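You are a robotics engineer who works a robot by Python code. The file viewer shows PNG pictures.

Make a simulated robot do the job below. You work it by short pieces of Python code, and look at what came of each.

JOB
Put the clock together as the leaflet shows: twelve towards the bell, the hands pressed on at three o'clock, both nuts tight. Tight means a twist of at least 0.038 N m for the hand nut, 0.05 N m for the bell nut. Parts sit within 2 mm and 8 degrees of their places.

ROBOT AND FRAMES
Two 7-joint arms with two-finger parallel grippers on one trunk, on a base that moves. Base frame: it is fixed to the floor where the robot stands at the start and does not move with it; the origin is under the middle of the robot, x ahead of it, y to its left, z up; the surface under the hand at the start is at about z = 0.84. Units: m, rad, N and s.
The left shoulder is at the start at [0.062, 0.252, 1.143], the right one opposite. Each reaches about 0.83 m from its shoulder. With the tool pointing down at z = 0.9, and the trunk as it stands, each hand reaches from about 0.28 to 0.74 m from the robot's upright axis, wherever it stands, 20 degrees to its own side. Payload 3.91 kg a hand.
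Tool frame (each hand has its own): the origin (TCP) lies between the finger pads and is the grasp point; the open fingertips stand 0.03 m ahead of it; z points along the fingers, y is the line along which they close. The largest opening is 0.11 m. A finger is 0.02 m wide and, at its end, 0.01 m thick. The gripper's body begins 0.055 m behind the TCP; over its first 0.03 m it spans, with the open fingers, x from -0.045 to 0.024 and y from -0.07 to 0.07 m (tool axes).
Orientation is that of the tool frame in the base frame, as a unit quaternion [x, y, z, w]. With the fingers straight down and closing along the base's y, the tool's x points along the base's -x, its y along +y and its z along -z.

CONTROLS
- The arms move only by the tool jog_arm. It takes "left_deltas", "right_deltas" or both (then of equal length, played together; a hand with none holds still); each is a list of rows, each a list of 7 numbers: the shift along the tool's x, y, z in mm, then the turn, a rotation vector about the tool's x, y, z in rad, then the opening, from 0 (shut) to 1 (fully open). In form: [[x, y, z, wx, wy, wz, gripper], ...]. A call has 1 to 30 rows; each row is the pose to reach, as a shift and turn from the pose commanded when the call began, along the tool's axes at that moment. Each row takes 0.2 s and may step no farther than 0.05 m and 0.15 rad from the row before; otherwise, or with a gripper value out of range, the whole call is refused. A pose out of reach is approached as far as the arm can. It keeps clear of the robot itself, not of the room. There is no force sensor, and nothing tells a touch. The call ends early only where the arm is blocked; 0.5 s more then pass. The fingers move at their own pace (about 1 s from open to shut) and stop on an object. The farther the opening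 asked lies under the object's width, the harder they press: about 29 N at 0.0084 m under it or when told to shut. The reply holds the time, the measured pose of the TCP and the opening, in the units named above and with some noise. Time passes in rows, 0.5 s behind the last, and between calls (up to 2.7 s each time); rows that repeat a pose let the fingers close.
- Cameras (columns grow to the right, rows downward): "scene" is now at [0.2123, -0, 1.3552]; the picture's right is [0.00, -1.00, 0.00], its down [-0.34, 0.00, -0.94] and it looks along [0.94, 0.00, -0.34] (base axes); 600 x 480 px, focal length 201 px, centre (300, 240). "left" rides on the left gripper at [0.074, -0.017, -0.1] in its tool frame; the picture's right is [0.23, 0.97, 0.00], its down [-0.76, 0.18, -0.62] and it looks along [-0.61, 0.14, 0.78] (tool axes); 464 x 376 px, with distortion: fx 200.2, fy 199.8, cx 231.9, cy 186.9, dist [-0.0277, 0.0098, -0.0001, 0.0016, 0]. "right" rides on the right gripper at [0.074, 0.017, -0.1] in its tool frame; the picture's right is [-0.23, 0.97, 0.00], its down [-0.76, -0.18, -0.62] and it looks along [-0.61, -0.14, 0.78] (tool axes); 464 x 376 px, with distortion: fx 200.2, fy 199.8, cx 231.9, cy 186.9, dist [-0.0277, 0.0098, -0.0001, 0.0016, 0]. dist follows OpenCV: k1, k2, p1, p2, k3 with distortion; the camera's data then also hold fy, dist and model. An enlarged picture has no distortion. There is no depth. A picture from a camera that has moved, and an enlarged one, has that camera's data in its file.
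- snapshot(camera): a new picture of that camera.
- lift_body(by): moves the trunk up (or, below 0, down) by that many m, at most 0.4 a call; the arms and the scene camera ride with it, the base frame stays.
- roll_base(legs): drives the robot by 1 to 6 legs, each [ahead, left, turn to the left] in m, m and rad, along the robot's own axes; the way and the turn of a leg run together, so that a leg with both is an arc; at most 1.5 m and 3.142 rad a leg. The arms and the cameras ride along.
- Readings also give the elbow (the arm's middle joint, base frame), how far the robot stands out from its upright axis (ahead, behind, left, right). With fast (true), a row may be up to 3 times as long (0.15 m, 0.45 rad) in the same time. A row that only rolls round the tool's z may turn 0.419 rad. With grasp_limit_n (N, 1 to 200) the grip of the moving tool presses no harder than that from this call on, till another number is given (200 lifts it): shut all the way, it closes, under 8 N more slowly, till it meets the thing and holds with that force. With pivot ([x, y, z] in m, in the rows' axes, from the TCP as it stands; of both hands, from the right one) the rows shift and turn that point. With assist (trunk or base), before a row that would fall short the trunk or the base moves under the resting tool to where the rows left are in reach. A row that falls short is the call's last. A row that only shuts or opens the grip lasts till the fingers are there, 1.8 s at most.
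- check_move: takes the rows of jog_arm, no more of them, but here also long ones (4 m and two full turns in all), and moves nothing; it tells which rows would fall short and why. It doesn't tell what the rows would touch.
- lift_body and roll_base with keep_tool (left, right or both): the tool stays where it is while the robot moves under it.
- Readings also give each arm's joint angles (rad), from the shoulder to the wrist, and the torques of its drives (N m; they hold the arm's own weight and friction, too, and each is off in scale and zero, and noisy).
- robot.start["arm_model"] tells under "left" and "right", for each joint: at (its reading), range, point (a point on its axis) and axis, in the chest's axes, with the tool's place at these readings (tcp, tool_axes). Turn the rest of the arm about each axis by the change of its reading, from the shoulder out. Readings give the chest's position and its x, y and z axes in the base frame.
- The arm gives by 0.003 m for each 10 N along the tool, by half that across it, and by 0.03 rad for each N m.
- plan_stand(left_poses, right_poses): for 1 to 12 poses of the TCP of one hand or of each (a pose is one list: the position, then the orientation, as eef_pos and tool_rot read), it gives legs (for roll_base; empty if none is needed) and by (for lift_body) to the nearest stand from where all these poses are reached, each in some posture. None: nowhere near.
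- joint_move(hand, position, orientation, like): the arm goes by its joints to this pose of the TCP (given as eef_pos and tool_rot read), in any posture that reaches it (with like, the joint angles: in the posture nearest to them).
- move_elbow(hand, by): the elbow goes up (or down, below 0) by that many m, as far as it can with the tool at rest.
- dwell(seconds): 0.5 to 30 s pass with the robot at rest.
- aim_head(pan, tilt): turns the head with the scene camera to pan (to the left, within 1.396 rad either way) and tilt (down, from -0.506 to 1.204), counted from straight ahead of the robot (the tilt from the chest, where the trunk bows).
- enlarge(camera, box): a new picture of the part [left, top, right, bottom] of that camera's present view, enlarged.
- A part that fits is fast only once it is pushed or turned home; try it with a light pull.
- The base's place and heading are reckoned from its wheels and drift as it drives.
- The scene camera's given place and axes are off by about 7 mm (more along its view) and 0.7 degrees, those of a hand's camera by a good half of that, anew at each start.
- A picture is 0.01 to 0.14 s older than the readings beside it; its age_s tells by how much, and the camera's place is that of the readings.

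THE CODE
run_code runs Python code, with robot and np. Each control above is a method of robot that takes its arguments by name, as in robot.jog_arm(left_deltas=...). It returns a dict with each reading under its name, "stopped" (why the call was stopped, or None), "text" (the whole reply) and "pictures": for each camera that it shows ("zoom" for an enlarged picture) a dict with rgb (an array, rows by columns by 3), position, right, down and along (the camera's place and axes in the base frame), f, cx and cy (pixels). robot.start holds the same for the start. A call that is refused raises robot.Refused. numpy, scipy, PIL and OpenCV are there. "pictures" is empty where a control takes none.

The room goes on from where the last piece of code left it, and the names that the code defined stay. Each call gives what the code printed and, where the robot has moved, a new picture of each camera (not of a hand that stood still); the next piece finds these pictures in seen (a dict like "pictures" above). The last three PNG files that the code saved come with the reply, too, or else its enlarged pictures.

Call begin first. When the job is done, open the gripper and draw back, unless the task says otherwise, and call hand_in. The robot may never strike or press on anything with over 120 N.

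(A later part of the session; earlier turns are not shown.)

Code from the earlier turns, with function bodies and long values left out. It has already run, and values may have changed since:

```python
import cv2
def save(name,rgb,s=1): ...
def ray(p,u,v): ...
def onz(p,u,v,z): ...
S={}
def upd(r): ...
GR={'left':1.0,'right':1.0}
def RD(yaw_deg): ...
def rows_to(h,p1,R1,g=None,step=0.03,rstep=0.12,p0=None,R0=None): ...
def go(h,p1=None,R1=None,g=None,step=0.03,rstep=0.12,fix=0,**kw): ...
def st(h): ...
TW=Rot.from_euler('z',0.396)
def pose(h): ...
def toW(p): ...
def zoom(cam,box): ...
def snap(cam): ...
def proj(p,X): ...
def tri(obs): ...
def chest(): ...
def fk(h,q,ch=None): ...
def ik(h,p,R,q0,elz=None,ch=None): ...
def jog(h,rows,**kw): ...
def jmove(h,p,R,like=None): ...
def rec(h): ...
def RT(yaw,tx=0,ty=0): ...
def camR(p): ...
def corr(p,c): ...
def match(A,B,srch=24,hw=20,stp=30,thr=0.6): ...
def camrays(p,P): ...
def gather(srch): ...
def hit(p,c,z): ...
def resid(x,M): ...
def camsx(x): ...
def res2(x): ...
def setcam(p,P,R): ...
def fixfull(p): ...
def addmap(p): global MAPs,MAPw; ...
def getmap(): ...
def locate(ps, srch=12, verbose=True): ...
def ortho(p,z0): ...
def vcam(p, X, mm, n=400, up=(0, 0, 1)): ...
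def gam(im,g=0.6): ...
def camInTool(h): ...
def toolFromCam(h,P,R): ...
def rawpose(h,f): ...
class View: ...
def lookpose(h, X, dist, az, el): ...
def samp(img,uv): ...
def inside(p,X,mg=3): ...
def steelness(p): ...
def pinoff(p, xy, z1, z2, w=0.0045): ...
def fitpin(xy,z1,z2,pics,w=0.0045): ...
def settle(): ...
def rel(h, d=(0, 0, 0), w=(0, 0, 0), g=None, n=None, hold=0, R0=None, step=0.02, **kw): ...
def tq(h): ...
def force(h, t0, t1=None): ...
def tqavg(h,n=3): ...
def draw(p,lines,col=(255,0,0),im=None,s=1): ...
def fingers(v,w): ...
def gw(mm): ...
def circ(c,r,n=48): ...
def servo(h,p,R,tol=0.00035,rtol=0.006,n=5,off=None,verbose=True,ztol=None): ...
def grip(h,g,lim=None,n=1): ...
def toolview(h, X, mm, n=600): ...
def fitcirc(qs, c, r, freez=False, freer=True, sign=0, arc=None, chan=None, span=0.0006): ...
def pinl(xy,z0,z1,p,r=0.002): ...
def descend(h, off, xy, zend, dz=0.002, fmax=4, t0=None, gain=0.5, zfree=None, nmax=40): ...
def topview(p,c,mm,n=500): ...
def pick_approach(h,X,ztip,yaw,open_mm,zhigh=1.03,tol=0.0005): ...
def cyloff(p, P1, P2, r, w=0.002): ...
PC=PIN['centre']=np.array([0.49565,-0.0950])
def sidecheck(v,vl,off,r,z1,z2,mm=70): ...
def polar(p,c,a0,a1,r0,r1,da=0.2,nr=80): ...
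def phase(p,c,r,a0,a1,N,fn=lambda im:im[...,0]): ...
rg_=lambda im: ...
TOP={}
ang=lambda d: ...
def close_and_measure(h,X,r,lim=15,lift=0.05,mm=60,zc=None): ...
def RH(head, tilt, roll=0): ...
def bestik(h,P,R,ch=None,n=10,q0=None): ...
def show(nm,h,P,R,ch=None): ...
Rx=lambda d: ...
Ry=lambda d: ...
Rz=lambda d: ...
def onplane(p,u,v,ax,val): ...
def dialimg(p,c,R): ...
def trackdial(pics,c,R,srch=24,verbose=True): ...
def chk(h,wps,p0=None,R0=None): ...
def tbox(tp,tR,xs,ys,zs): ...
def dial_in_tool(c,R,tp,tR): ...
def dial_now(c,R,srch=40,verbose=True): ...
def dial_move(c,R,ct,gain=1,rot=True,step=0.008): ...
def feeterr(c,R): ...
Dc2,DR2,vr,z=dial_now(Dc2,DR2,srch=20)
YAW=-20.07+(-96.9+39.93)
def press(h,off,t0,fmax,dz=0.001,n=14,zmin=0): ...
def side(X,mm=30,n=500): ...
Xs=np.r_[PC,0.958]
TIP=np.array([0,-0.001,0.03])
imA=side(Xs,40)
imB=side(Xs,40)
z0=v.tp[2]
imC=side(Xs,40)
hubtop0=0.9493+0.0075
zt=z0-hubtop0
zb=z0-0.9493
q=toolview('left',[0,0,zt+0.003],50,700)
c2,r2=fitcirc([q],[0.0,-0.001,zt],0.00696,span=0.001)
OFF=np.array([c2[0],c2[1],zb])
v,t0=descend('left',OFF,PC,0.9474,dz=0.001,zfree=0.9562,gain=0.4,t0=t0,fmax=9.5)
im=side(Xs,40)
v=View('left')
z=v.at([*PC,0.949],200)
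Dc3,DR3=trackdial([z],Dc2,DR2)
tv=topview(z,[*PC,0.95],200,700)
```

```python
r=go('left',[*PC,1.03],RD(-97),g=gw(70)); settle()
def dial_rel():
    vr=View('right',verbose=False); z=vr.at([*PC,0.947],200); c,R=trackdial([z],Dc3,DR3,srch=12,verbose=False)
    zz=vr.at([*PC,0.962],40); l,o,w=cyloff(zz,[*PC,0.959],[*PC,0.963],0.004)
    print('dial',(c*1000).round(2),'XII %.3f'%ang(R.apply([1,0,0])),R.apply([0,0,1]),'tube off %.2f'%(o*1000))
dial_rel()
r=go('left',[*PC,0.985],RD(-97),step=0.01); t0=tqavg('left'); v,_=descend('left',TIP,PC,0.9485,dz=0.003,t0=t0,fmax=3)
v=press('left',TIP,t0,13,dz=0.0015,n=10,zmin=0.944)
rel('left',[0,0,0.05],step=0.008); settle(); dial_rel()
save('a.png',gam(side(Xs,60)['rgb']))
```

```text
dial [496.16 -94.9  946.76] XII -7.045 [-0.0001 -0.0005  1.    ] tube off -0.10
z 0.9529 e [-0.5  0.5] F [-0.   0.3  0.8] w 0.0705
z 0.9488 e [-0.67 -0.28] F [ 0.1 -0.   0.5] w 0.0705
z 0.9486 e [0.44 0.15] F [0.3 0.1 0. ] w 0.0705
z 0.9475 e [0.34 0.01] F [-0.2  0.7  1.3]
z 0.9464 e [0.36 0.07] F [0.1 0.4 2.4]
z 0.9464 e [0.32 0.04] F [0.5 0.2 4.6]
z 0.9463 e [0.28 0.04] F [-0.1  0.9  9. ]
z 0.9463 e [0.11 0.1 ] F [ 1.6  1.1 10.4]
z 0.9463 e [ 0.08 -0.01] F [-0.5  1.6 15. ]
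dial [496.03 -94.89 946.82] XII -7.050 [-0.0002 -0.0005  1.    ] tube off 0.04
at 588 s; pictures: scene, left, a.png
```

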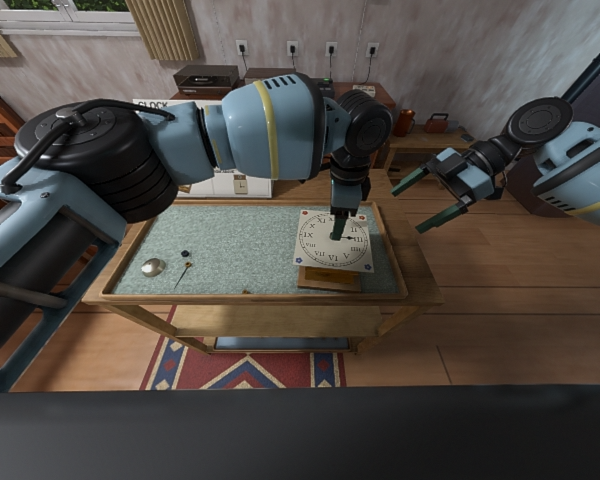

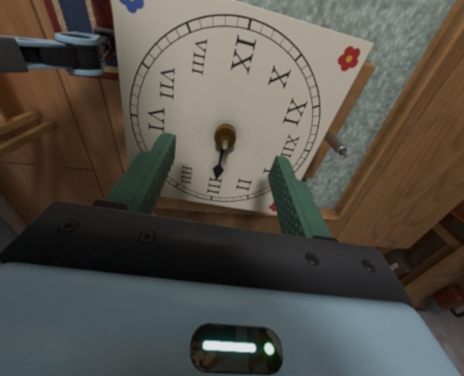

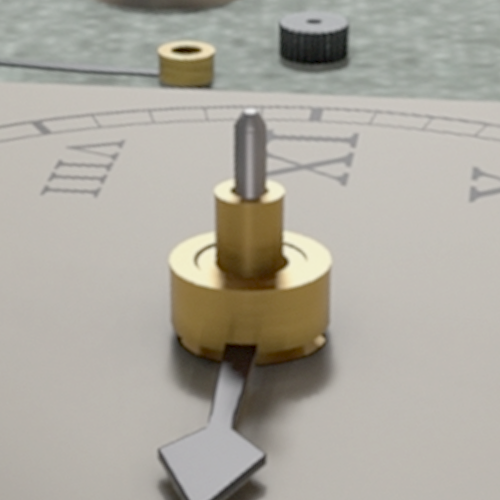

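```python
r=go('left',[*PC,1.05],RD(-90)); r=go('left',[0.48,0.25,1.04],RD(-11.5),g=gw(28))
TOP['minh']=np.array([0.4783,0.2933,0.8557])
v=pick_approach('left',TOP['minh'],0.8497,-11.5,28,zhigh=0.96)
vp,c2,r2,zb,q=close_and_measure('left',TOP['minh'],0.0044,lim=24,mm=50)
c3,r3=fitcirc([q],c2,0.0075,arc=(-45,45),freer=False)
q2=toolview('left',[0.04,0,zb],110,700); tipt=np.array([c2[0]+0.0772,c2[1],zb-0.0006])
save('a.png',np.hstack([draw(q,[circ(c2,r2),circ(c2,0.0075)],im=gam(q['rgb'])),draw(q2,[np.array([[c2[0],c2[1],zb-0.0006],tipt])],im=gam(q2['rgb']))]))
```

```text
left p [0.4792 0.2922 0.9019] yaw -11.50 z [ 0.0026 -0.0058 -1.    ] w 0.028 q [2.019, 0.96, -1.848, 1.855, 1.522, -1.321, 0.702] t 593.5
servo left tcp [0.4785 0.2942 0.8941] 
 [[-2.56  3.14 -7.82  5.12  1.2  -0.22]
 [-0.03  0.25 -0.46 -2.69  3.03 -0.62]
 [ 0.08  0.41 -0.36 -3.14  2.91 -0.51]
 [-0.23 -0.88 -0.42  5.77 -5.71  0.15]]
z 0.8577 e [-0.86 -0.05] F [0.  0.2 0.1] w 0.028
z 0.8522 e [0.18 0.02] F [-0.5 -0.1  0.9] w 0.028
z 0.8491 e [ 0.5  -0.06] F [-0.  -0.2  0.7] w 0.028
tcp [0.479  0.2934 0.8791] rot err [-5.5645  6.1429  0.4176]
width 0.0144
  loc n=247 res=0.54 corr [ 1.22 -2.32  1.91 -0.5   0.25 -0.35]
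pred [ 0.0002 -0.      0.0236] 0.031323203034669955
width 0.0144
circle [ 0.16 -0.89 23.63] r 4.57 res 0.023
circle [ 0.25 -0.84 23.63] r 7.50 res 0.012
at 601 s; pictures: scene, left, a.png
```

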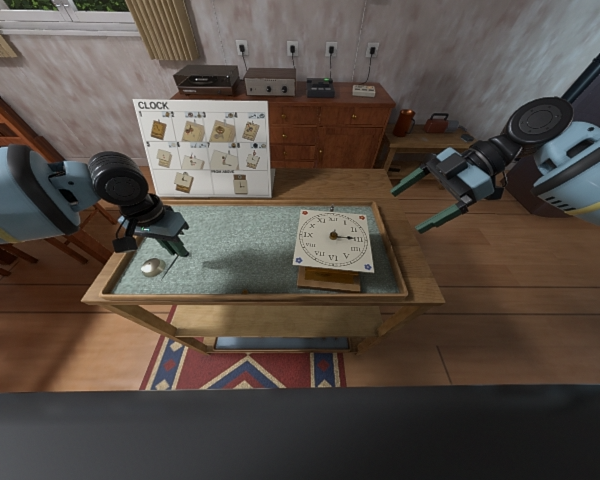

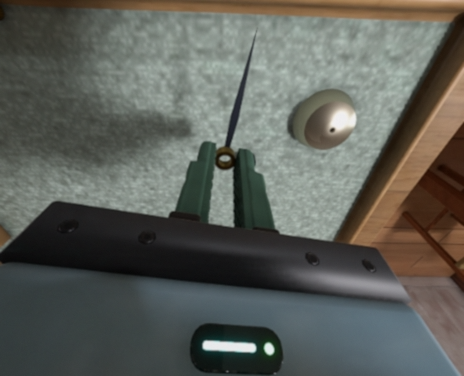

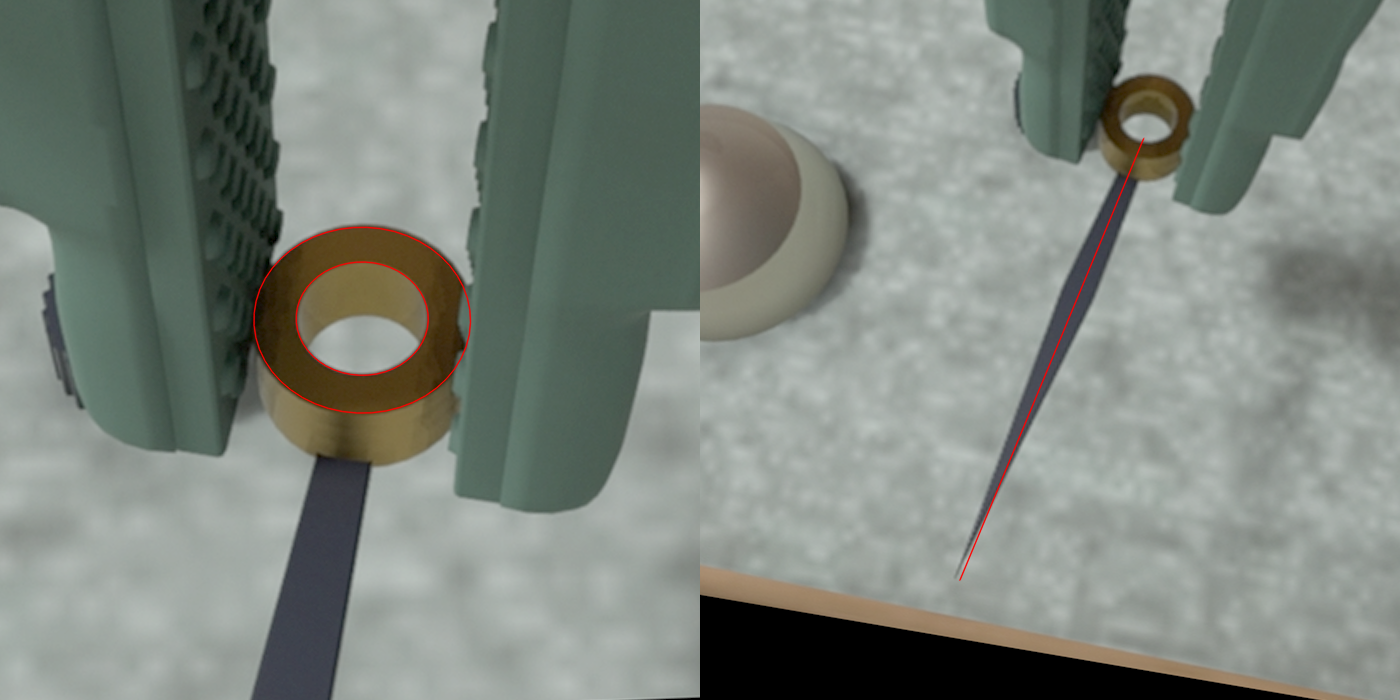

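```python
OFF=np.array([0.0002,-0.00087,zb]); YAW=-186.3
r=go('left',[0.5,0.2,1.05],RD(-100)); r=go('left',[0.5,0.05,1.05],RD(YAW)); r=go('left',[*PC,1.05],RD(YAW)); r=go('left',[*PC,1.02],RD(YAW),step=0.012); st('left'); settle()
v=View('left'); print(v.tp+v.tR.apply(OFF))
v=servo('left',[*PC,0.981],RD(YAW),off=OFF,tol=0.0006,n=3,ztol=0.002)
v,t0=descend('left',OFF,PC,0.9675,dz=0.004,gain=0.6,fmax=3)
v=servo('left',[*PC,0.967],RD(YAW),off=OFF,tol=0.00035,n=5,ztol=0.0008)
B=v.tp+v.tR.apply(OFF); vr=View('right'); qr=vcam(vr.at(B,40),B,40,600); q2=vcam(v.at(B,40),B,40,600)
save('a.png',np.hstack([draw(qr,[circ(B,0.0075),circ([*PC,0.9568],0.0097)],im=gam(qr['rgb'])),draw(q2,[circ([*PC,0.9754],0.0007),circ([*PC,0.9568],0.0097)],im=gam(q2['rgb']))]))
```

```text
left p [ 0.4951 -0.0961  1.0198] yaw 173.84 z [-0.0042  0.0014 -1.    ] w 0.0144 q [2.117, -0.089, -1.6, 1.204, 1.705, -1.58, -1.957] t 609.7
  loc n=172 res=0.36 corr [-1.48  0.01  0.35 -0.72 -0.22  0.24]
[ 0.4944 -0.0943  0.9886]
servo left tcp [ 0.4954 -0.0958  1.0123] 
 [[ 1.22 -0.69 -7.61  0.25 -3.95 -1.83]
 [ 0.26 -0.87  0.51  0.3  -4.07 -1.79]
 [ 0.03 -0.03  0.03  0.49 -3.96 -1.96]]
z 0.9773 e [-0.09 -0.18] F [-0.3 -0.   0.3] w 0.0144
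z 0.9736 e [-0.04 -0.26] F [-0.3  0.1  0. ] w 0.0144
z 0.9695 e [ 0.17 -0.24] F [-0.1  0.   0.2] w 0.0144
z 0.9677 e [0.11 0.64] F [0.3 0.1 0.3] w 0.0144
z 0.9665 e [ 0.13 -0.19] F [0.  0.2 0.3] w 0.0144
servo left tcp [ 0.4956 -0.096   0.9978] 
 [[-0.15  0.17  0.51  0.23 -4.13 -1.98]]
  loc n=259 res=0.62 corr [-0.45  4.25 -0.15 -0.78 -1.75 -0.03]
at 615 s; pictures: scene, left, a.png
```

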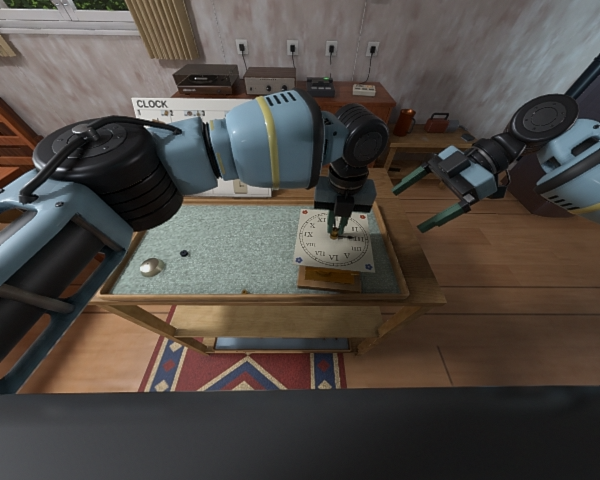

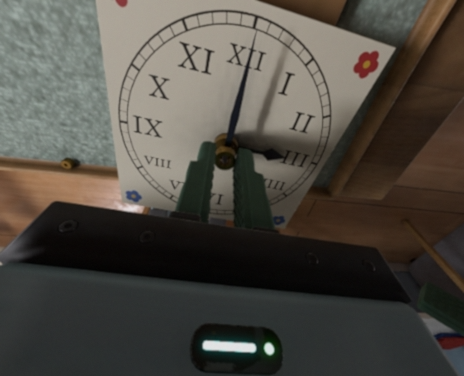

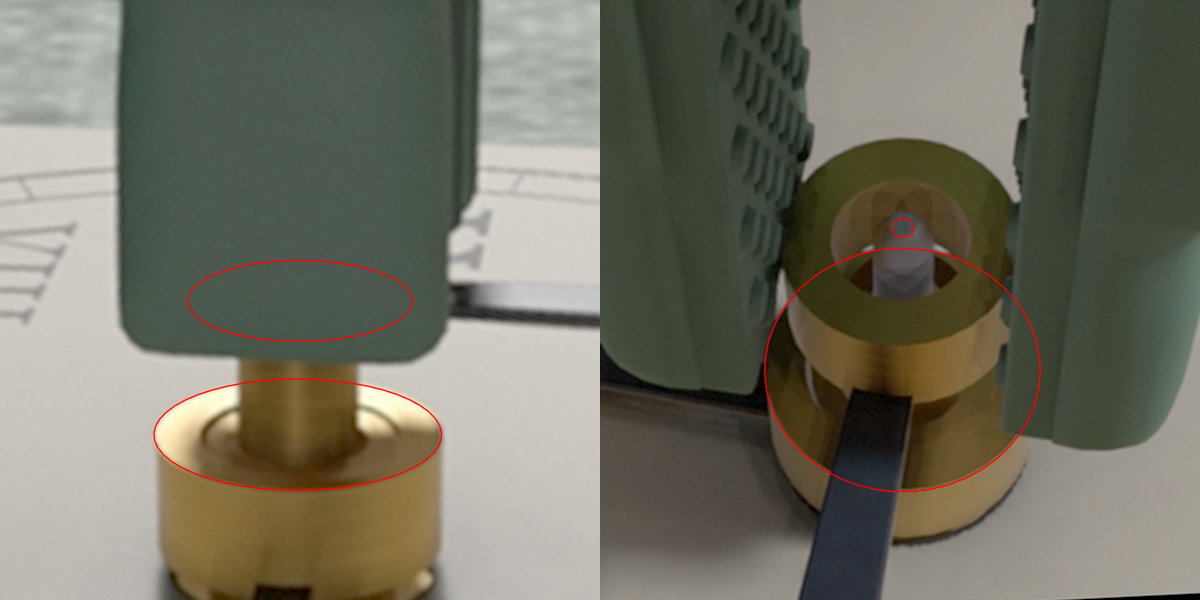

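```python
t0=tqavg('left')
v,t0=descend('left',OFF,PC,0.9555,dz=0.001,zfree=0.9656,gain=0.4,t0=t0,fmax=9.5)
q2=toolview('left',[0,0,0.028],50)
save('a.png',np.hstack([cv2.resize(gam(side(Xs,40)['rgb']),(600,600)),draw(q2,[circ([OFF[0],OFF[1],c2[2]],0.00457)],im=gam(q2['rgb']))]))
```

```text
z 0.9658 e [ 0.07 -0.13] F [0.1 0.5 0.4] w 0.0144
z 0.9648 e [ 0.05 -0.15] F [-0.3  0.4  1.1] w 0.0144
z 0.9636 e [ 0.07 -0.08] F [-0.3  0.2  0.5] w 0.0144
z 0.9625 e [ 0.1  -0.11] F [ 0.2 -0.3 -0.7] w 0.0144
z 0.9618 e [ 0.05 -0.09] F [0.  0.1 0.1] w 0.0144
z 0.9610 e [ 0.01 -0.09] F [0.  0.  0.2] w 0.0144
z 0.9599 e [ 0.02 -0.06] F [-0.   0.4  0.7] w 0.0144
z 0.9588 e [-0.04 -0.06] F [ 0.1 -0.2  0.1] w 0.0144
z 0.9580 e [-0.32 -0.28] F [-0.1  0.2 -0. ] w 0.0143
z 0.9580 e [-0.31 -0.27] F [ 0.6 -0.3  1.6] w 0.0143
z 0.9579 e [-0.16 -0.26] F [ 0.3 -0.   4.7] w 0.0143
z 0.9579 e [-0.17 -0.22] F [0.2 0.2 5.6] w 0.0143
z 0.9579 e [-0.17 -0.2 ] F [-0.   0.7  7.9] w 0.0143
z 0.9578 e [-0.18 -0.21] F [ 0.1  0.9 10.2] w 0.0143
force
at 624 s; pictures: scene, left, a.png
```

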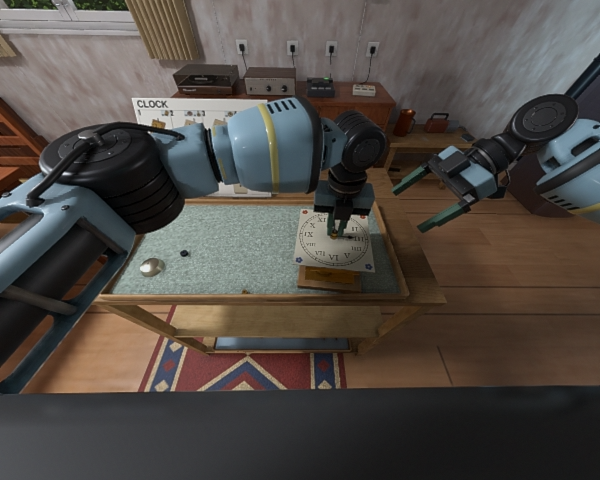

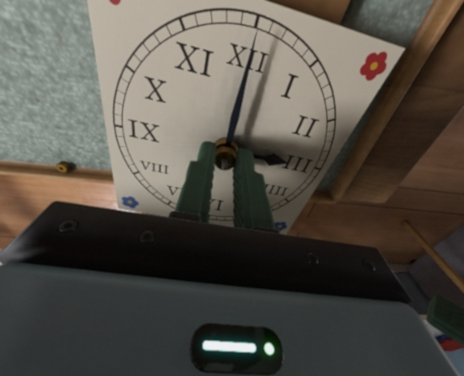

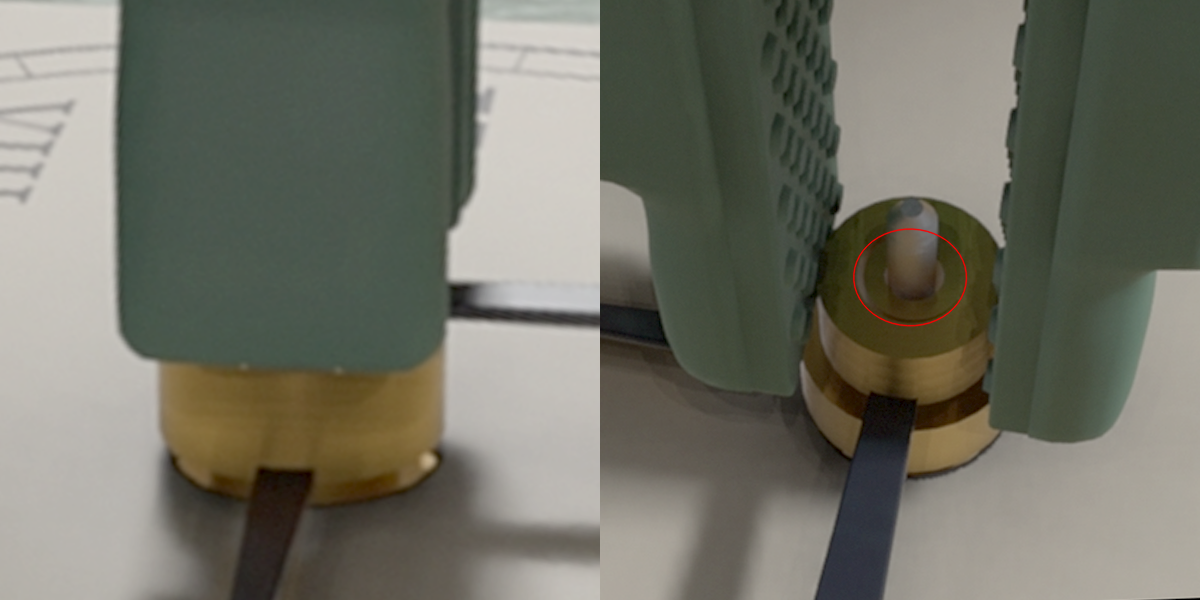

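```python
rel('left',[0,0,0.003],n=2,hold=1); print(force('left',t0)); grip('left',gw(26),n=2); rel('left',[0,0,0.04],step=0.008); rel('left',[0,0,0.04]); upd(robot.dwell(seconds=1))
im=side(Xs,40,600)
r=go('left',[0.5,0.0,1.06],RD(-110),g=gw(70)); r=go('left',[0.47,0.12,1.05],RD(-40))
Xn=np.array([0.394,0.118,0.858]); NV_=[]
for az,el in((-80,30),(60,30)):
    p,R=lookpose('left',Xn,0.27,az,el); print(p)
    r=go('left',p,R); st('left'); settle(); v=View('left'); NV_.append(vcam(v.at(Xn,70),Xn,60,600))
save('a.png',np.hstack([gam(im['rgb'])]+[gam(q['rgb']) for q in NV_]))
```

```text
[-0.0085  0.6234  3.8941]
width 0.0256
[0.3889 0.1707 0.9993]
left p [0.3895 0.1724 0.9992] yaw -81.53 z [-0.0543 -0.1    -0.9935] w 0.0694 q [2.234, 0.845, -1.758, 2.187, 1.777, -1.391, -0.115] t 636.0
  loc n=716 res=0.24 corr [ 1.95 -1.48 -0.71  0.02 -1.1  -1.75]
[0.364  0.0743 0.9993]
left p [0.363  0.0733 0.9998] yaw 58.22 z [ 0.1083  0.0422 -0.9932] w 0.0694 q [2.34, 0.433, -1.82, 2.211, 1.667, -1.37, 2.749] t 641.2
  loc n=629 res=0.27 corr [ 0.24  0.3  -0.08  2.37 -0.13  0.39]
at 642 s; pictures: scene, left, a.png
```

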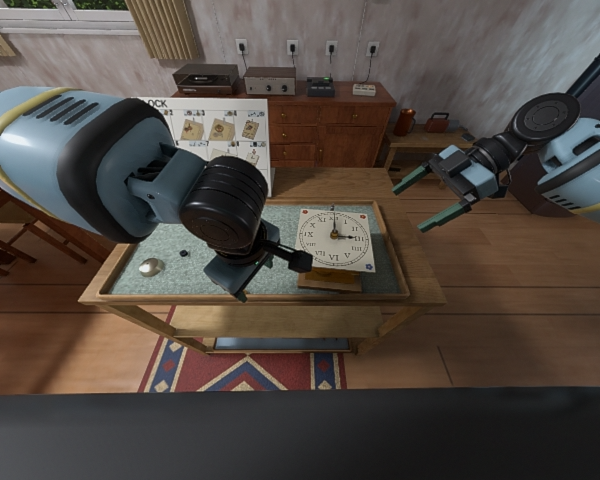

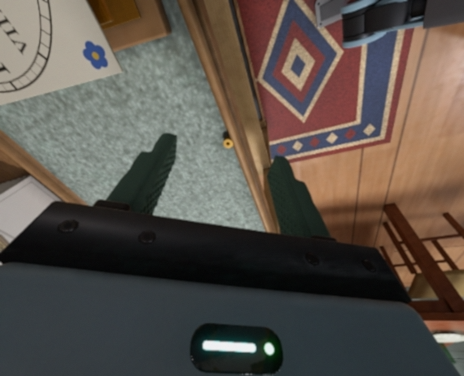

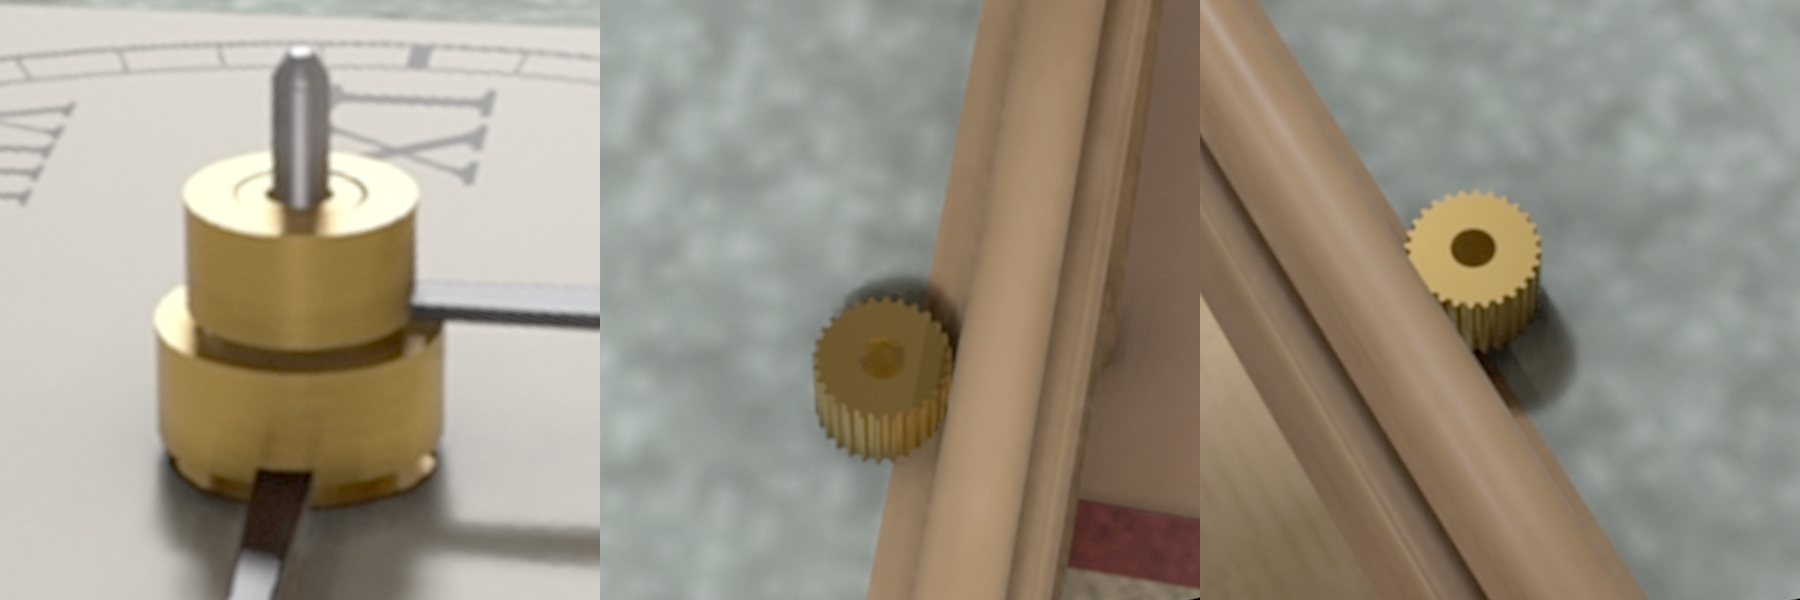

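```python
Xn2,e=tri([(NV_[0],282,357),(NV_[1],273,247)]); print(Xn2,e); Xn2,rn=fitcirc(NV_,Xn2,0.0022,freez=True)
print('rim inner top edge',onz(NV_[0],358,357,0.863),onz(NV_[1],205,255,0.863),'fillet start',onz(NV_[0],335,250,0.848),'top centre',onz(NV_[0],410,300,0.866))
r=go('left',[0.42,0.2,1.05],RD(0)); r=go('left',[0.45,0.36,1.06],RD(-30),g=1)
r=go('right',[0.48,-0.22,1.08],RD(90),g=gw(26)); r=go('right',[0.44,0.0,1.07],RD(150)); r=go('right',[Xn2[0]+0.005,Xn2[1],1.0],RD(180)); st('right')
Xg=Xn2+[0.0050,0,0]
r=go('right',[Xg[0],Xg[1],0.92],RD(180)); v=servo('right',[Xg[0],Xg[1],0.905],RD(180),tol=0.0006,n=4,ztol=0.002,rtol=0.005)
q=vcam(v.at(Xn2,70),Xn2,60,600)
foot=[np.array([[Xg[0]+a,Xg[1]+s_*b,z_] for a,b in((-.01,.013),(.01,.013),(.01,.022),(-.01,.022),(-.01,.013))]) for s_ in(-1,1) for z_ in(0.85,)]
save('a.png',draw(q,[circ(Xn2,rn),circ(Xn2,0.007)]+foot,im=gam(q['rgb'])))
```

```text
[0.3947 0.1247 0.858 ] [0.0361 0.0361]
circle [394.82 124.78 857.65] r 2.13 res 0.034
rim inner top edge [0.387  0.1262 0.863 ] [0.387  0.1247 0.863 ] fillet start [0.3923 0.1058 0.848 ] top centre [0.3828 0.1208 0.866 ]
right p [0.3986 0.125  0.9994] yaw -179.57 z [-0.0039 -0.0008 -1.    ] w 0.0257 q [1.998, -0.122, -1.491, 1.494, 1.573, -1.649, -1.532] t 651.4
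servo right tcp [0.4    0.1245 0.9056] 
 [[ -0.13  -0.28 -15.14  -0.12  -5.12   3.87]
 [  1.4   -0.02  -0.7   -1.3    2.99   2.59]
 [ -0.14   0.23  -0.56  -1.09   3.28   3.03]]
at 654 s; pictures: scene, right, left, a.png
```

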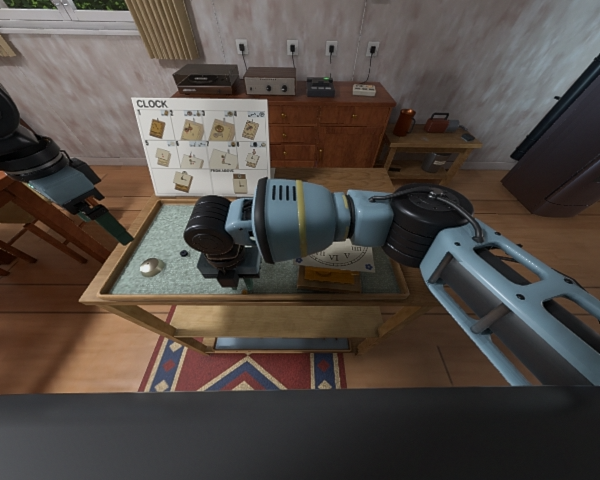

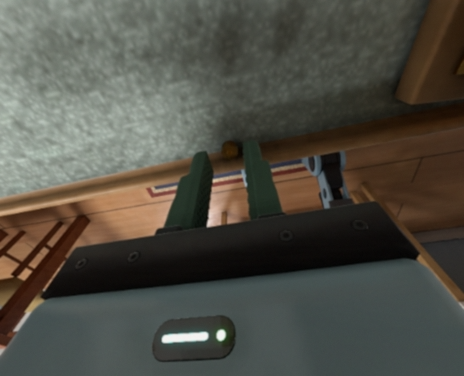

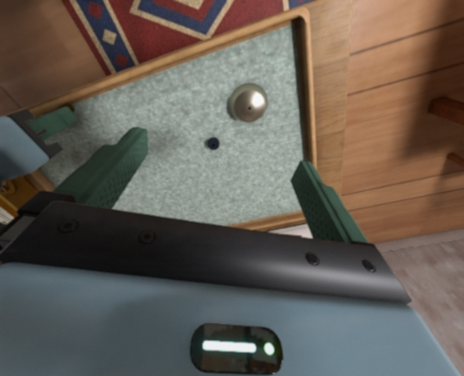

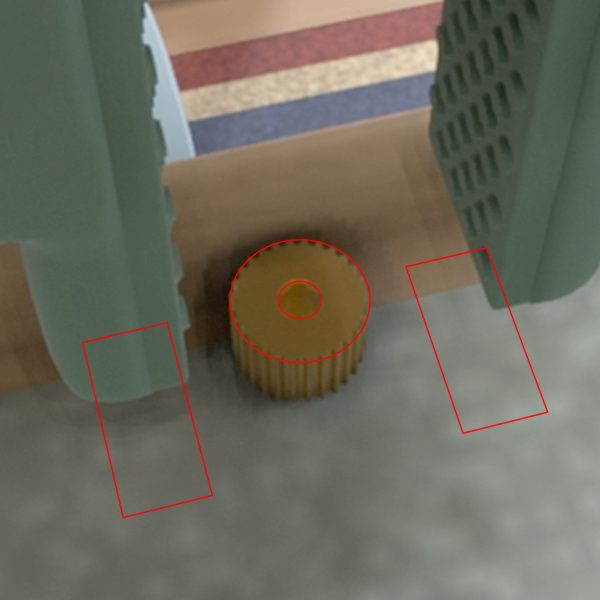

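```python
TIPR=np.array([0,0,0.03]); t0=tqavg('right')
v,_=descend('right',TIPR,Xg[:2],0.8508,dz=0.004,t0=t0,gain=0.6,fmax=3)
grip('right',0,15); settle(); v=View('right'); c=v.tR.inv().apply(Xn2-v.tp); zb=v.tp[2]-0.848; print(c,zb)
rel('right',[0.002,0,0.004],step=0.002); rel('right',[0.008,0,0.03],step=0.008); print(S['right_gripper_width'])
q=toolview('right',[c[0],0,c[2]],50,600); c2,r2=fitcirc([q],[c[0],0.0001,c[2]],0.0022,span=0.001)
save('a.png',draw(q,[circ(c2,r2),circ(c2,0.007)],im=gam(q['rgb'])))
```

```text
z 0.8719 e [ 0.33 -0.37] F [-0.  -0.5 -0.6] w 0.0257
z 0.8679 e [ 0.41 -0.25] F [ 0.2 -0.5  0.2] w 0.0257
z 0.8640 e [-0.09 -0.23] F [ 0.4 -0.5 -0.4] w 0.0257
z 0.8593 e [ 0.24 -0.26] F [ 0.7 -0.9  0.1] w 0.0257
z 0.8561 e [-0.91 -0.29] F [ 0.5 -0.5  0.8] w 0.0257
z 0.8518 e [0.29 0.73] F [ 0.5 -0.6  1. ] w 0.0257
z 0.8505 e [ 0.21 -0.16] F [ 0.7 -0.1 -1. ] w 0.0257
width 0.0135
  loc n=115 res=0.43 corr [ 1.65  0.93  0.58 -0.88 -1.75 -0.84]
[-0.0051 -0.0004  0.0228] 0.03248552740788757
0.0135
circle [-5.19  0.18 22.82] r 2.37 res 0.027
at 662 s; pictures: scene, right, a.png
```

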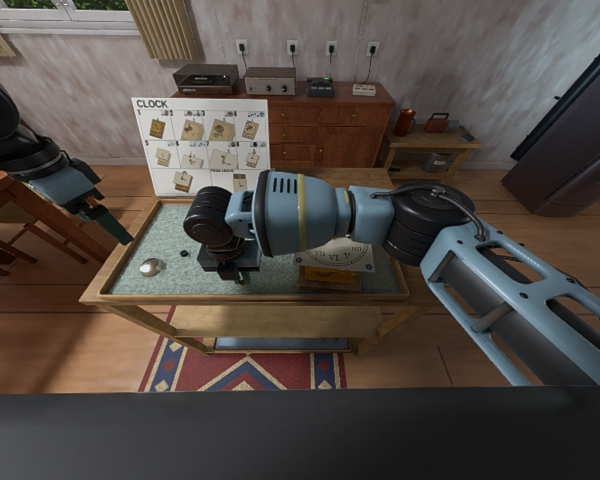

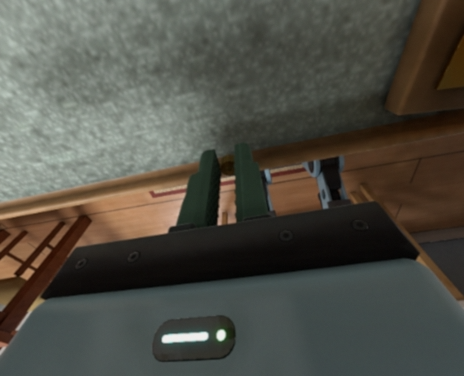

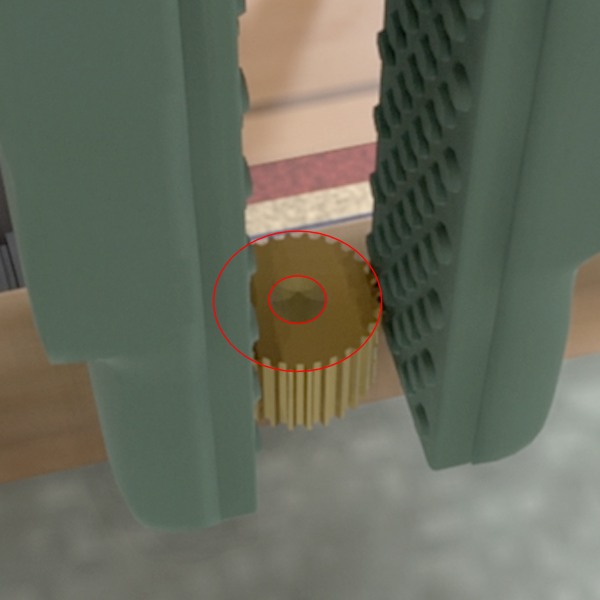

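```python
r=go('right',[0.47,0.13,0.92],RD(180)); rec_=[]
def roll(h,a,dz=0,rate=0.3,hold=1,**kw):
    n=int(np.ceil(abs(a)/rate)); rows=[[0,0,dz*1000*i/n,0,0,a*i/n,GR[h]] for i in range(1,n+1)]
    return jog(h,[list(map(float,x)) for x in rows+[rows[-1]]*hold],**kw)
for i in range(7):
    v=View('right',verbose=False); rec_.append((v.tp,v.tR)); print(v.tp,(v.tR.apply([0,0,1])*1000).round(1),S['right_joint angles'],tq('right')[6])
    if i<6: roll('right',np.radians(42))
A=np.vstack([np.c_[R.as_matrix()[:2,:2],-np.eye(2)] for p,R in rec_]); b=np.concatenate([-(p+R.apply([0,0,0.028]))[:2] for p,R in rec_]); x=np.linalg.lstsq(A,b,rcond=None)[0]; print(x*1000,(A@x-b)*1000)
```

```text
[0.4689 0.1298 0.9204] [   -0.8     0.4 -1000. ] [1.888, -0.18, -1.595, 1.178, 1.478, -1.527, -1.778] 0.0
[0.4693 0.1301 0.9204] [   -2.8     3.5 -1000. ] [1.871, -0.178, -1.574, 1.18, 1.456, -1.539, -1.051] -0.03
[0.4692 0.1304 0.9204] [    0.4     4.7 -1000. ] [1.85, -0.178, -1.553, 1.183, 1.426, -1.553, -0.319] 0.06
[0.4693 0.1308 0.9202] [   -5.      4.4 -1000. ] [1.829, -0.18, -1.522, 1.18, 1.398, -1.578, 0.41] 0.05
[0.4693 0.1301 0.921 ] [   -1.9     6.  -1000. ] [1.803, -0.18, -1.492, 1.182, 1.36, -1.599, 1.138] -0.01
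[0.4696 0.1296 0.921 ] [   -6.6     5.3 -1000. ] [1.773, -0.185, -1.45, 1.176, 1.319, -1.63, 1.859] 0.04
[0.4692 0.1294 0.9204] [   -5.6     2.8 -1000. ] [1.74, -0.188, -1.405, 1.176, 1.265, -1.665, 2.587] 0.03
[  0.3809  -0.0373 469.1455 130.0801] [ 0.1228 -0.2654  0.3501 -0.087   0.1816  0.1073 -0.1361  0.5556 -0.2326  0.1111 -0.0455 -0.2084 -0.2403 -0.2132]
at 669 s; pictures: scene, right, 1943_zoom.png, 1946_zoom.png, 1949_zoom.png
```

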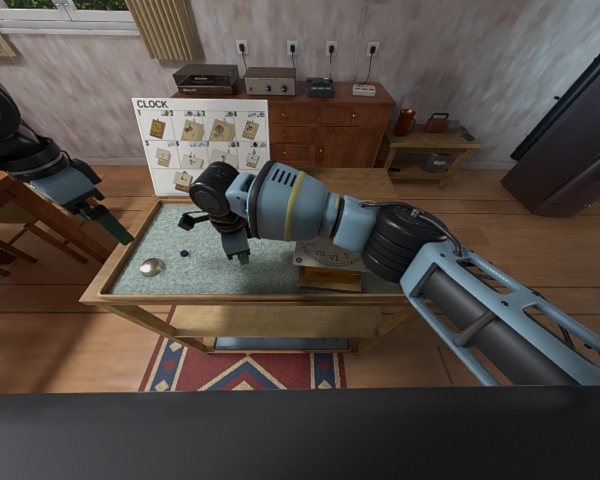

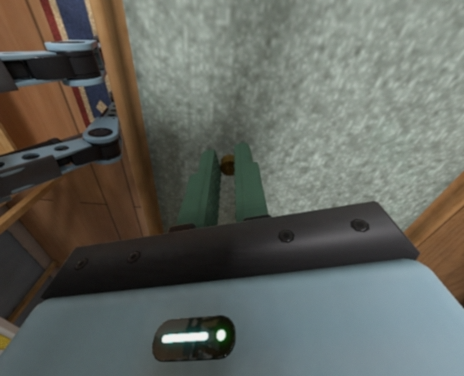

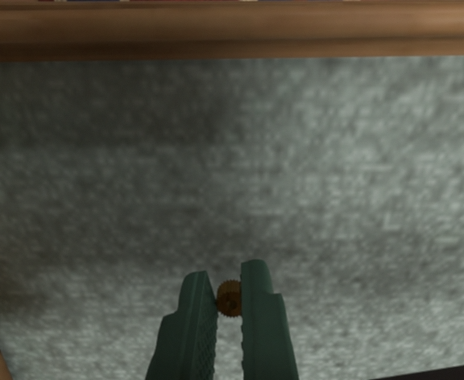

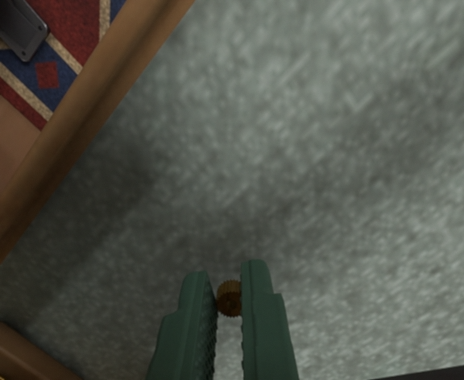

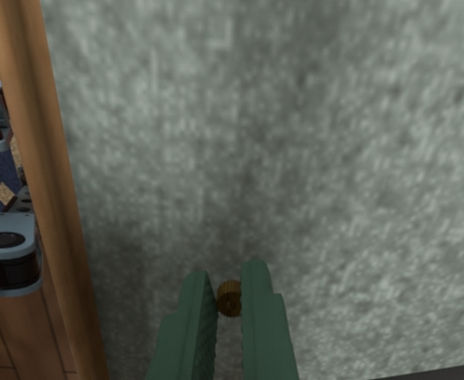

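```python
AX=np.array([0.00038,0.0,0.03])
roll('right',np.radians(-72)); r=upd(robot.move_elbow(hand='right',by=0.06)); st('right'); print(TW.apply(S['right_elbow']))
def setdown(h,off,xy,yaw,open_mm):
    v=servo(h,[*xy,0.858],RD(yaw),off=off,tol=0.002,ztol=0.003,n=3); t0=tqavg(h)
    v,_=descend(h,off,xy,0.851,dz=0.004,t0=t0,zfree=1,fmax=3); v,_=descend(h,off,xy,0.847,dz=0.001,t0=t0,zfree=1,fmax=1.8)
    X=v.tp+v.tR.apply(off); grip(h,gw(open_mm),n=2); return X
OFF=np.array([c2[0],c2[1],zb]); p=pose('right')[0]
go('right',[p[0],p[1],0.895],RD(0),step=0.01)
Xs_=setdown('right',OFF,[0.474,0.13],0,26)
rel('right',[0,0,0.003]); v=View('right'); Xt=np.r_[Xs_[:2],0.8577]; q=vcam(v.at(Xt,50),Xt,50,600); Xt,_=fitcirc([q],Xt,0.0023,span=0.001)
v=servo('right',[*Xt[:2],0.8507],RD(0),off=AX,tol=0.00035,ztol=0.0005,n=7,rtol=0.005)
vp,c2,r2,zb,q=close_and_measure('right',Xt,0.0023,lim=10,mm=50)
save('a.png',draw(q,[circ(c2,r2),circ(c2,0.007)],im=gam(q['rgb'])))
```

```text
right p [0.4678 0.1306 0.9198] yaw -0.27 z [-0.002  -0.0004 -1.    ] w 0.0135 q [2.028, -0.197, -1.784, 1.182, 1.688, -1.382, 1.367] t 672.0
[ 0.3775 -0.1583  1.1628]
servo right tcp [0.4685 0.1299 0.8899] 
 [[-0.74  0.03 -5.97  1.72 -4.17 -6.09]
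 [ 0.22 -0.23  0.58 -4.79  2.24 -0.6 ]]
z 0.8538 e [-0.17  0.29] F [-0.4 -1.1  1. ] w 0.0135
z 0.8514 e [-0.18  0.29] F [-0.5 -0.7  1.9] w 0.0135
z 0.8505 e [-0.15  0.3 ] F [-0.6 -0.7  1.4] w 0.0135
z 0.8492 e [-0.14  0.27] F [-0.6 -1.   1.1] w 0.0135
z 0.8482 e [-0.13  0.28] F [-0.1 -0.5  0.4] w 0.0135
z 0.8482 e [-0.12  0.29] F [ 0.  -1.   2.9] w 0.0135
force
width 0.0262
  loc n=286 res=0.40 corr [ 0.62 -0.21  0.17 -0.3   1.18 -1.  ]
circle [473.9  130.25 857.7 ] r 2.38 res 0.030
servo right tcp [0.4745 0.1303 0.8807] 
 [[ 4.67 -0.06 -1.62 -4.33  2.86 -1.01]
 [ 0.65  0.2  -0.06 -4.22  2.09 -0.56]
 [ 0.75  0.02  0.13 -4.16  2.48 -0.83]
 [-0.34  0.05 -0.97 -4.21  2.52 -0.92]
 [ 0.02  0.02  0.61 -3.    0.77 -0.61]
 [-0.24 -0.12  0.04 -3.26  1.92 -0.97]]
width 0.0135
  loc n=300 res=0.38 corr [1.17 0.35 0.66 0.17 0.51 0.01]
pred [0.0008 0.     0.023 ] 0.03269434011351802
width 0.0135
circle [ 0.79  0.17 22.99] r 2.37 res 0.018
at 686 s; pictures: scene, right, a.png
```

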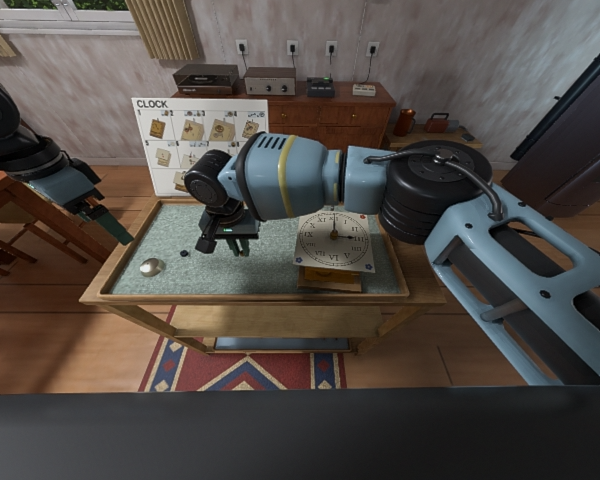

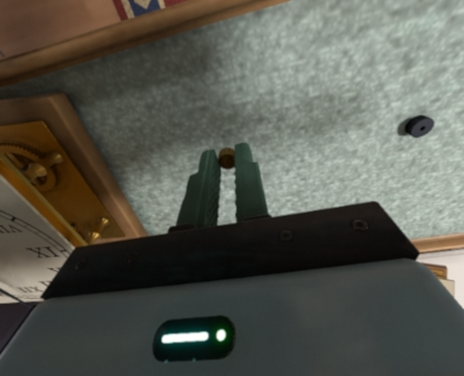

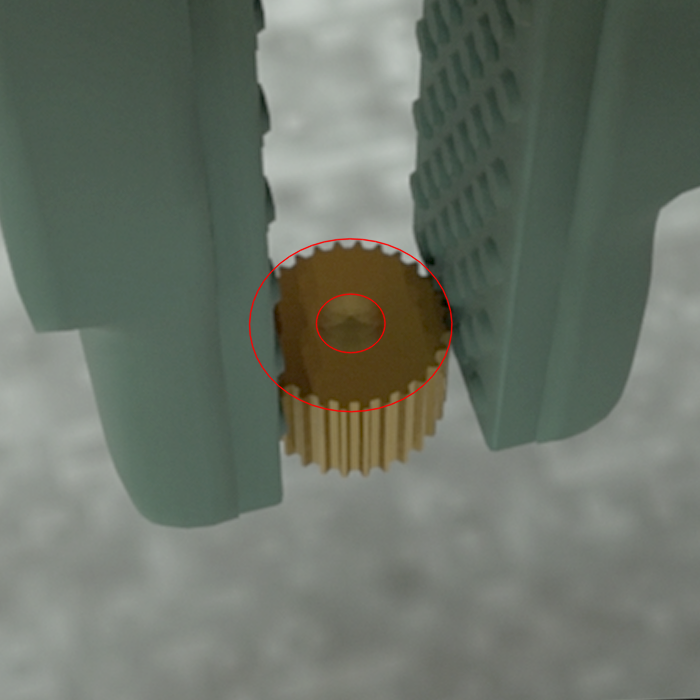

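```python
OFF=np.array([c2[0],c2[1],zb])
r=go('right',[0.48,0.1,1.05],RD(0)); r=go('right',[*PC,1.05],RD(90)); r=go('right',[*PC,1.05],RD(215)); st('right'); print(TW.apply(S['right_elbow']))
p,R=lookpose('left',[*PC,0.965],0.34,-90,70); print(p); r=go('left',p,R)
YAW=215
r=go('right',[*PC,1.018],RD(YAW),step=0.012)
v=servo('right',[*PC,0.979],RD(YAW),off=OFF,tol=0.0004,n=5,ztol=0.001,rtol=0.005)
def sideL(X,mm=30,n=500):
    vl=View('left',verbose=False); return vcam(vl.at(X,mm),X,mm,n)
B=v.tp+v.tR.apply(OFF); q=sideL(B,40,600); q2=vcam(v.at(B,40),B,40,600)
save('a.png',np.hstack([draw(q,[circ(B,0.0068),circ([*PC,0.9657],0.0075)],im=gam(q['rgb'])),draw(q2,[circ([*PC,0.9657],0.0075),circ([*PC,0.9568],0.0097)],im=gam(q2['rgb']))]))
```

```text
right p [ 0.4959 -0.0953  1.051 ] yaw -144.80 z [ 0.0019 -0.0035 -1.    ] w 0.0135 q [2.077, 0.454, -1.461, 1.679, 1.663, -1.714, -2.522] t 694.8
[ 0.3666 -0.3727  1.1948]
[0.4998 0.1021 1.0633]
servo right tcp [ 0.4945 -0.0955  1.0116] 
 [[ 1.42 -1.19 -5.63 -4.98  0.65  0.47]
 [ 0.62  0.16 -0.25 -5.07  0.58 -0.12]
 [-0.63  0.    0.1   3.51 -0.07 -0.86]
 [-0.65  0.16 -0.01  3.81  0.24 -0.43]
 [ 0.53  0.33 -0.    3.05  1.76  0.19]
 [ 0.41  0.29  0.05  3.51  0.53 -0.05]]
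at 701 s; pictures: scene, right, left, a.png
```

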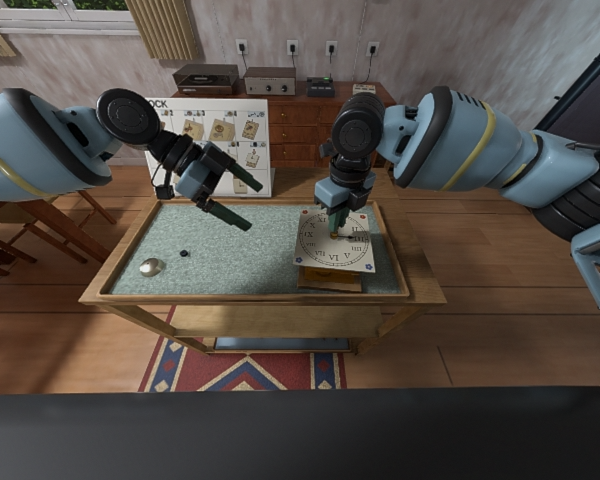

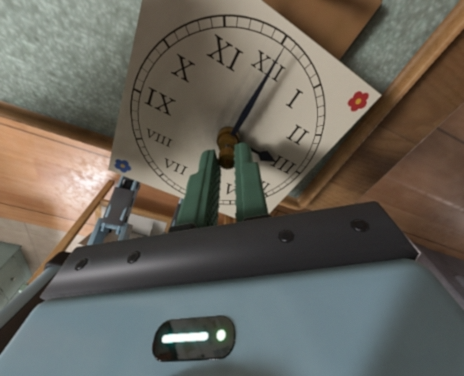

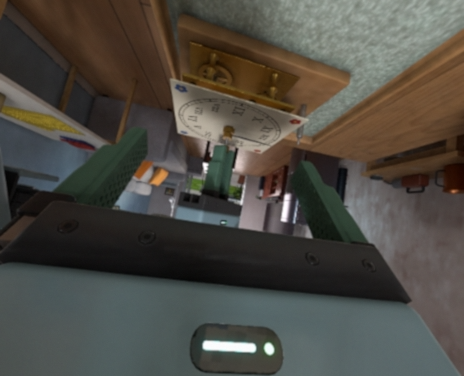

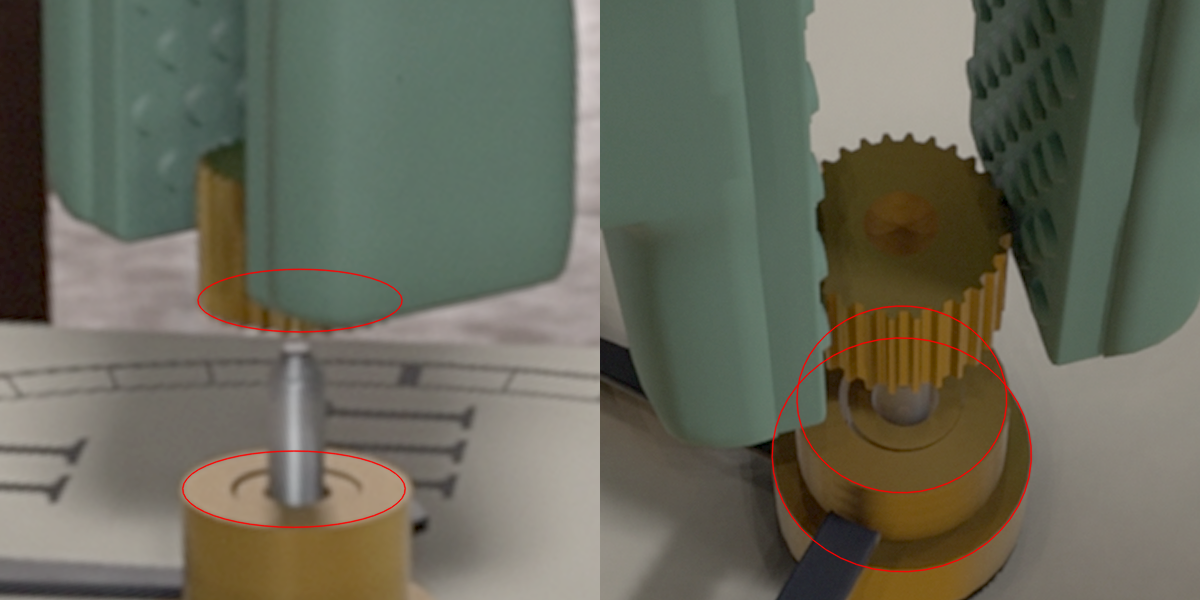

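```python
t0=tqavg('right')
v,t0=descend('right',OFF,PC,0.9645,dz=0.001,zfree=0.974,gain=0.4,t0=t0,fmax=2.5)
B=v.tp+v.tR.apply(OFF); q=sideL(np.r_[PC,0.968],40,600); q2=toolview('right',[0,0,0.03],40)
save('a.png',np.hstack([draw(q,[circ(B,0.0068),circ([*PC,0.9657],0.0075)],im=gam(q['rgb'])),draw(q2,[circ(c2,r2)],im=gam(q2['rgb']))]))
```

```text
z 0.9784 e [-0.42  0.56] F [-0.6 -0.3  1. ] w 0.0135
z 0.9773 e [0.38 0.21] F [-0.4 -0.   0. ] w 0.0135
z 0.9762 e [-0.05 -0.09] F [-0.1 -0.2  0.4] w 0.0135
z 0.9752 e [-0.31 -0.12] F [-0.1  0.1  0.1] w 0.0135
z 0.9742 e [-0.23 -0.17] F [-0.3 -0.2  0.1] w 0.0135
z 0.9731 e [-0.21 -0.27] F [-0.2 -0.   0.1] w 0.0135
z 0.9721 e [-0.24 -0.23] F [ 0.  -0.1  0.6] w 0.0135
z 0.9707 e [-0.29 -0.32] F [-0.1 -0.1  0.7] w 0.0135
z 0.9705 e [-0.25 -0.43] F [ 0.1  0.  -0.1] w 0.0135
z 0.9694 e [-0.23 -0.28] F [-0.2 -0.   1.1] w 0.0135
z 0.9694 e [-0.21 -0.24] F [ 0.4 -0.2  1.8] w 0.0135
z 0.9694 e [-0.2  -0.25] F [ 0.4 -0.6  3.2] w 0.0135
force
at 708 s; pictures: scene, right, a.png
```

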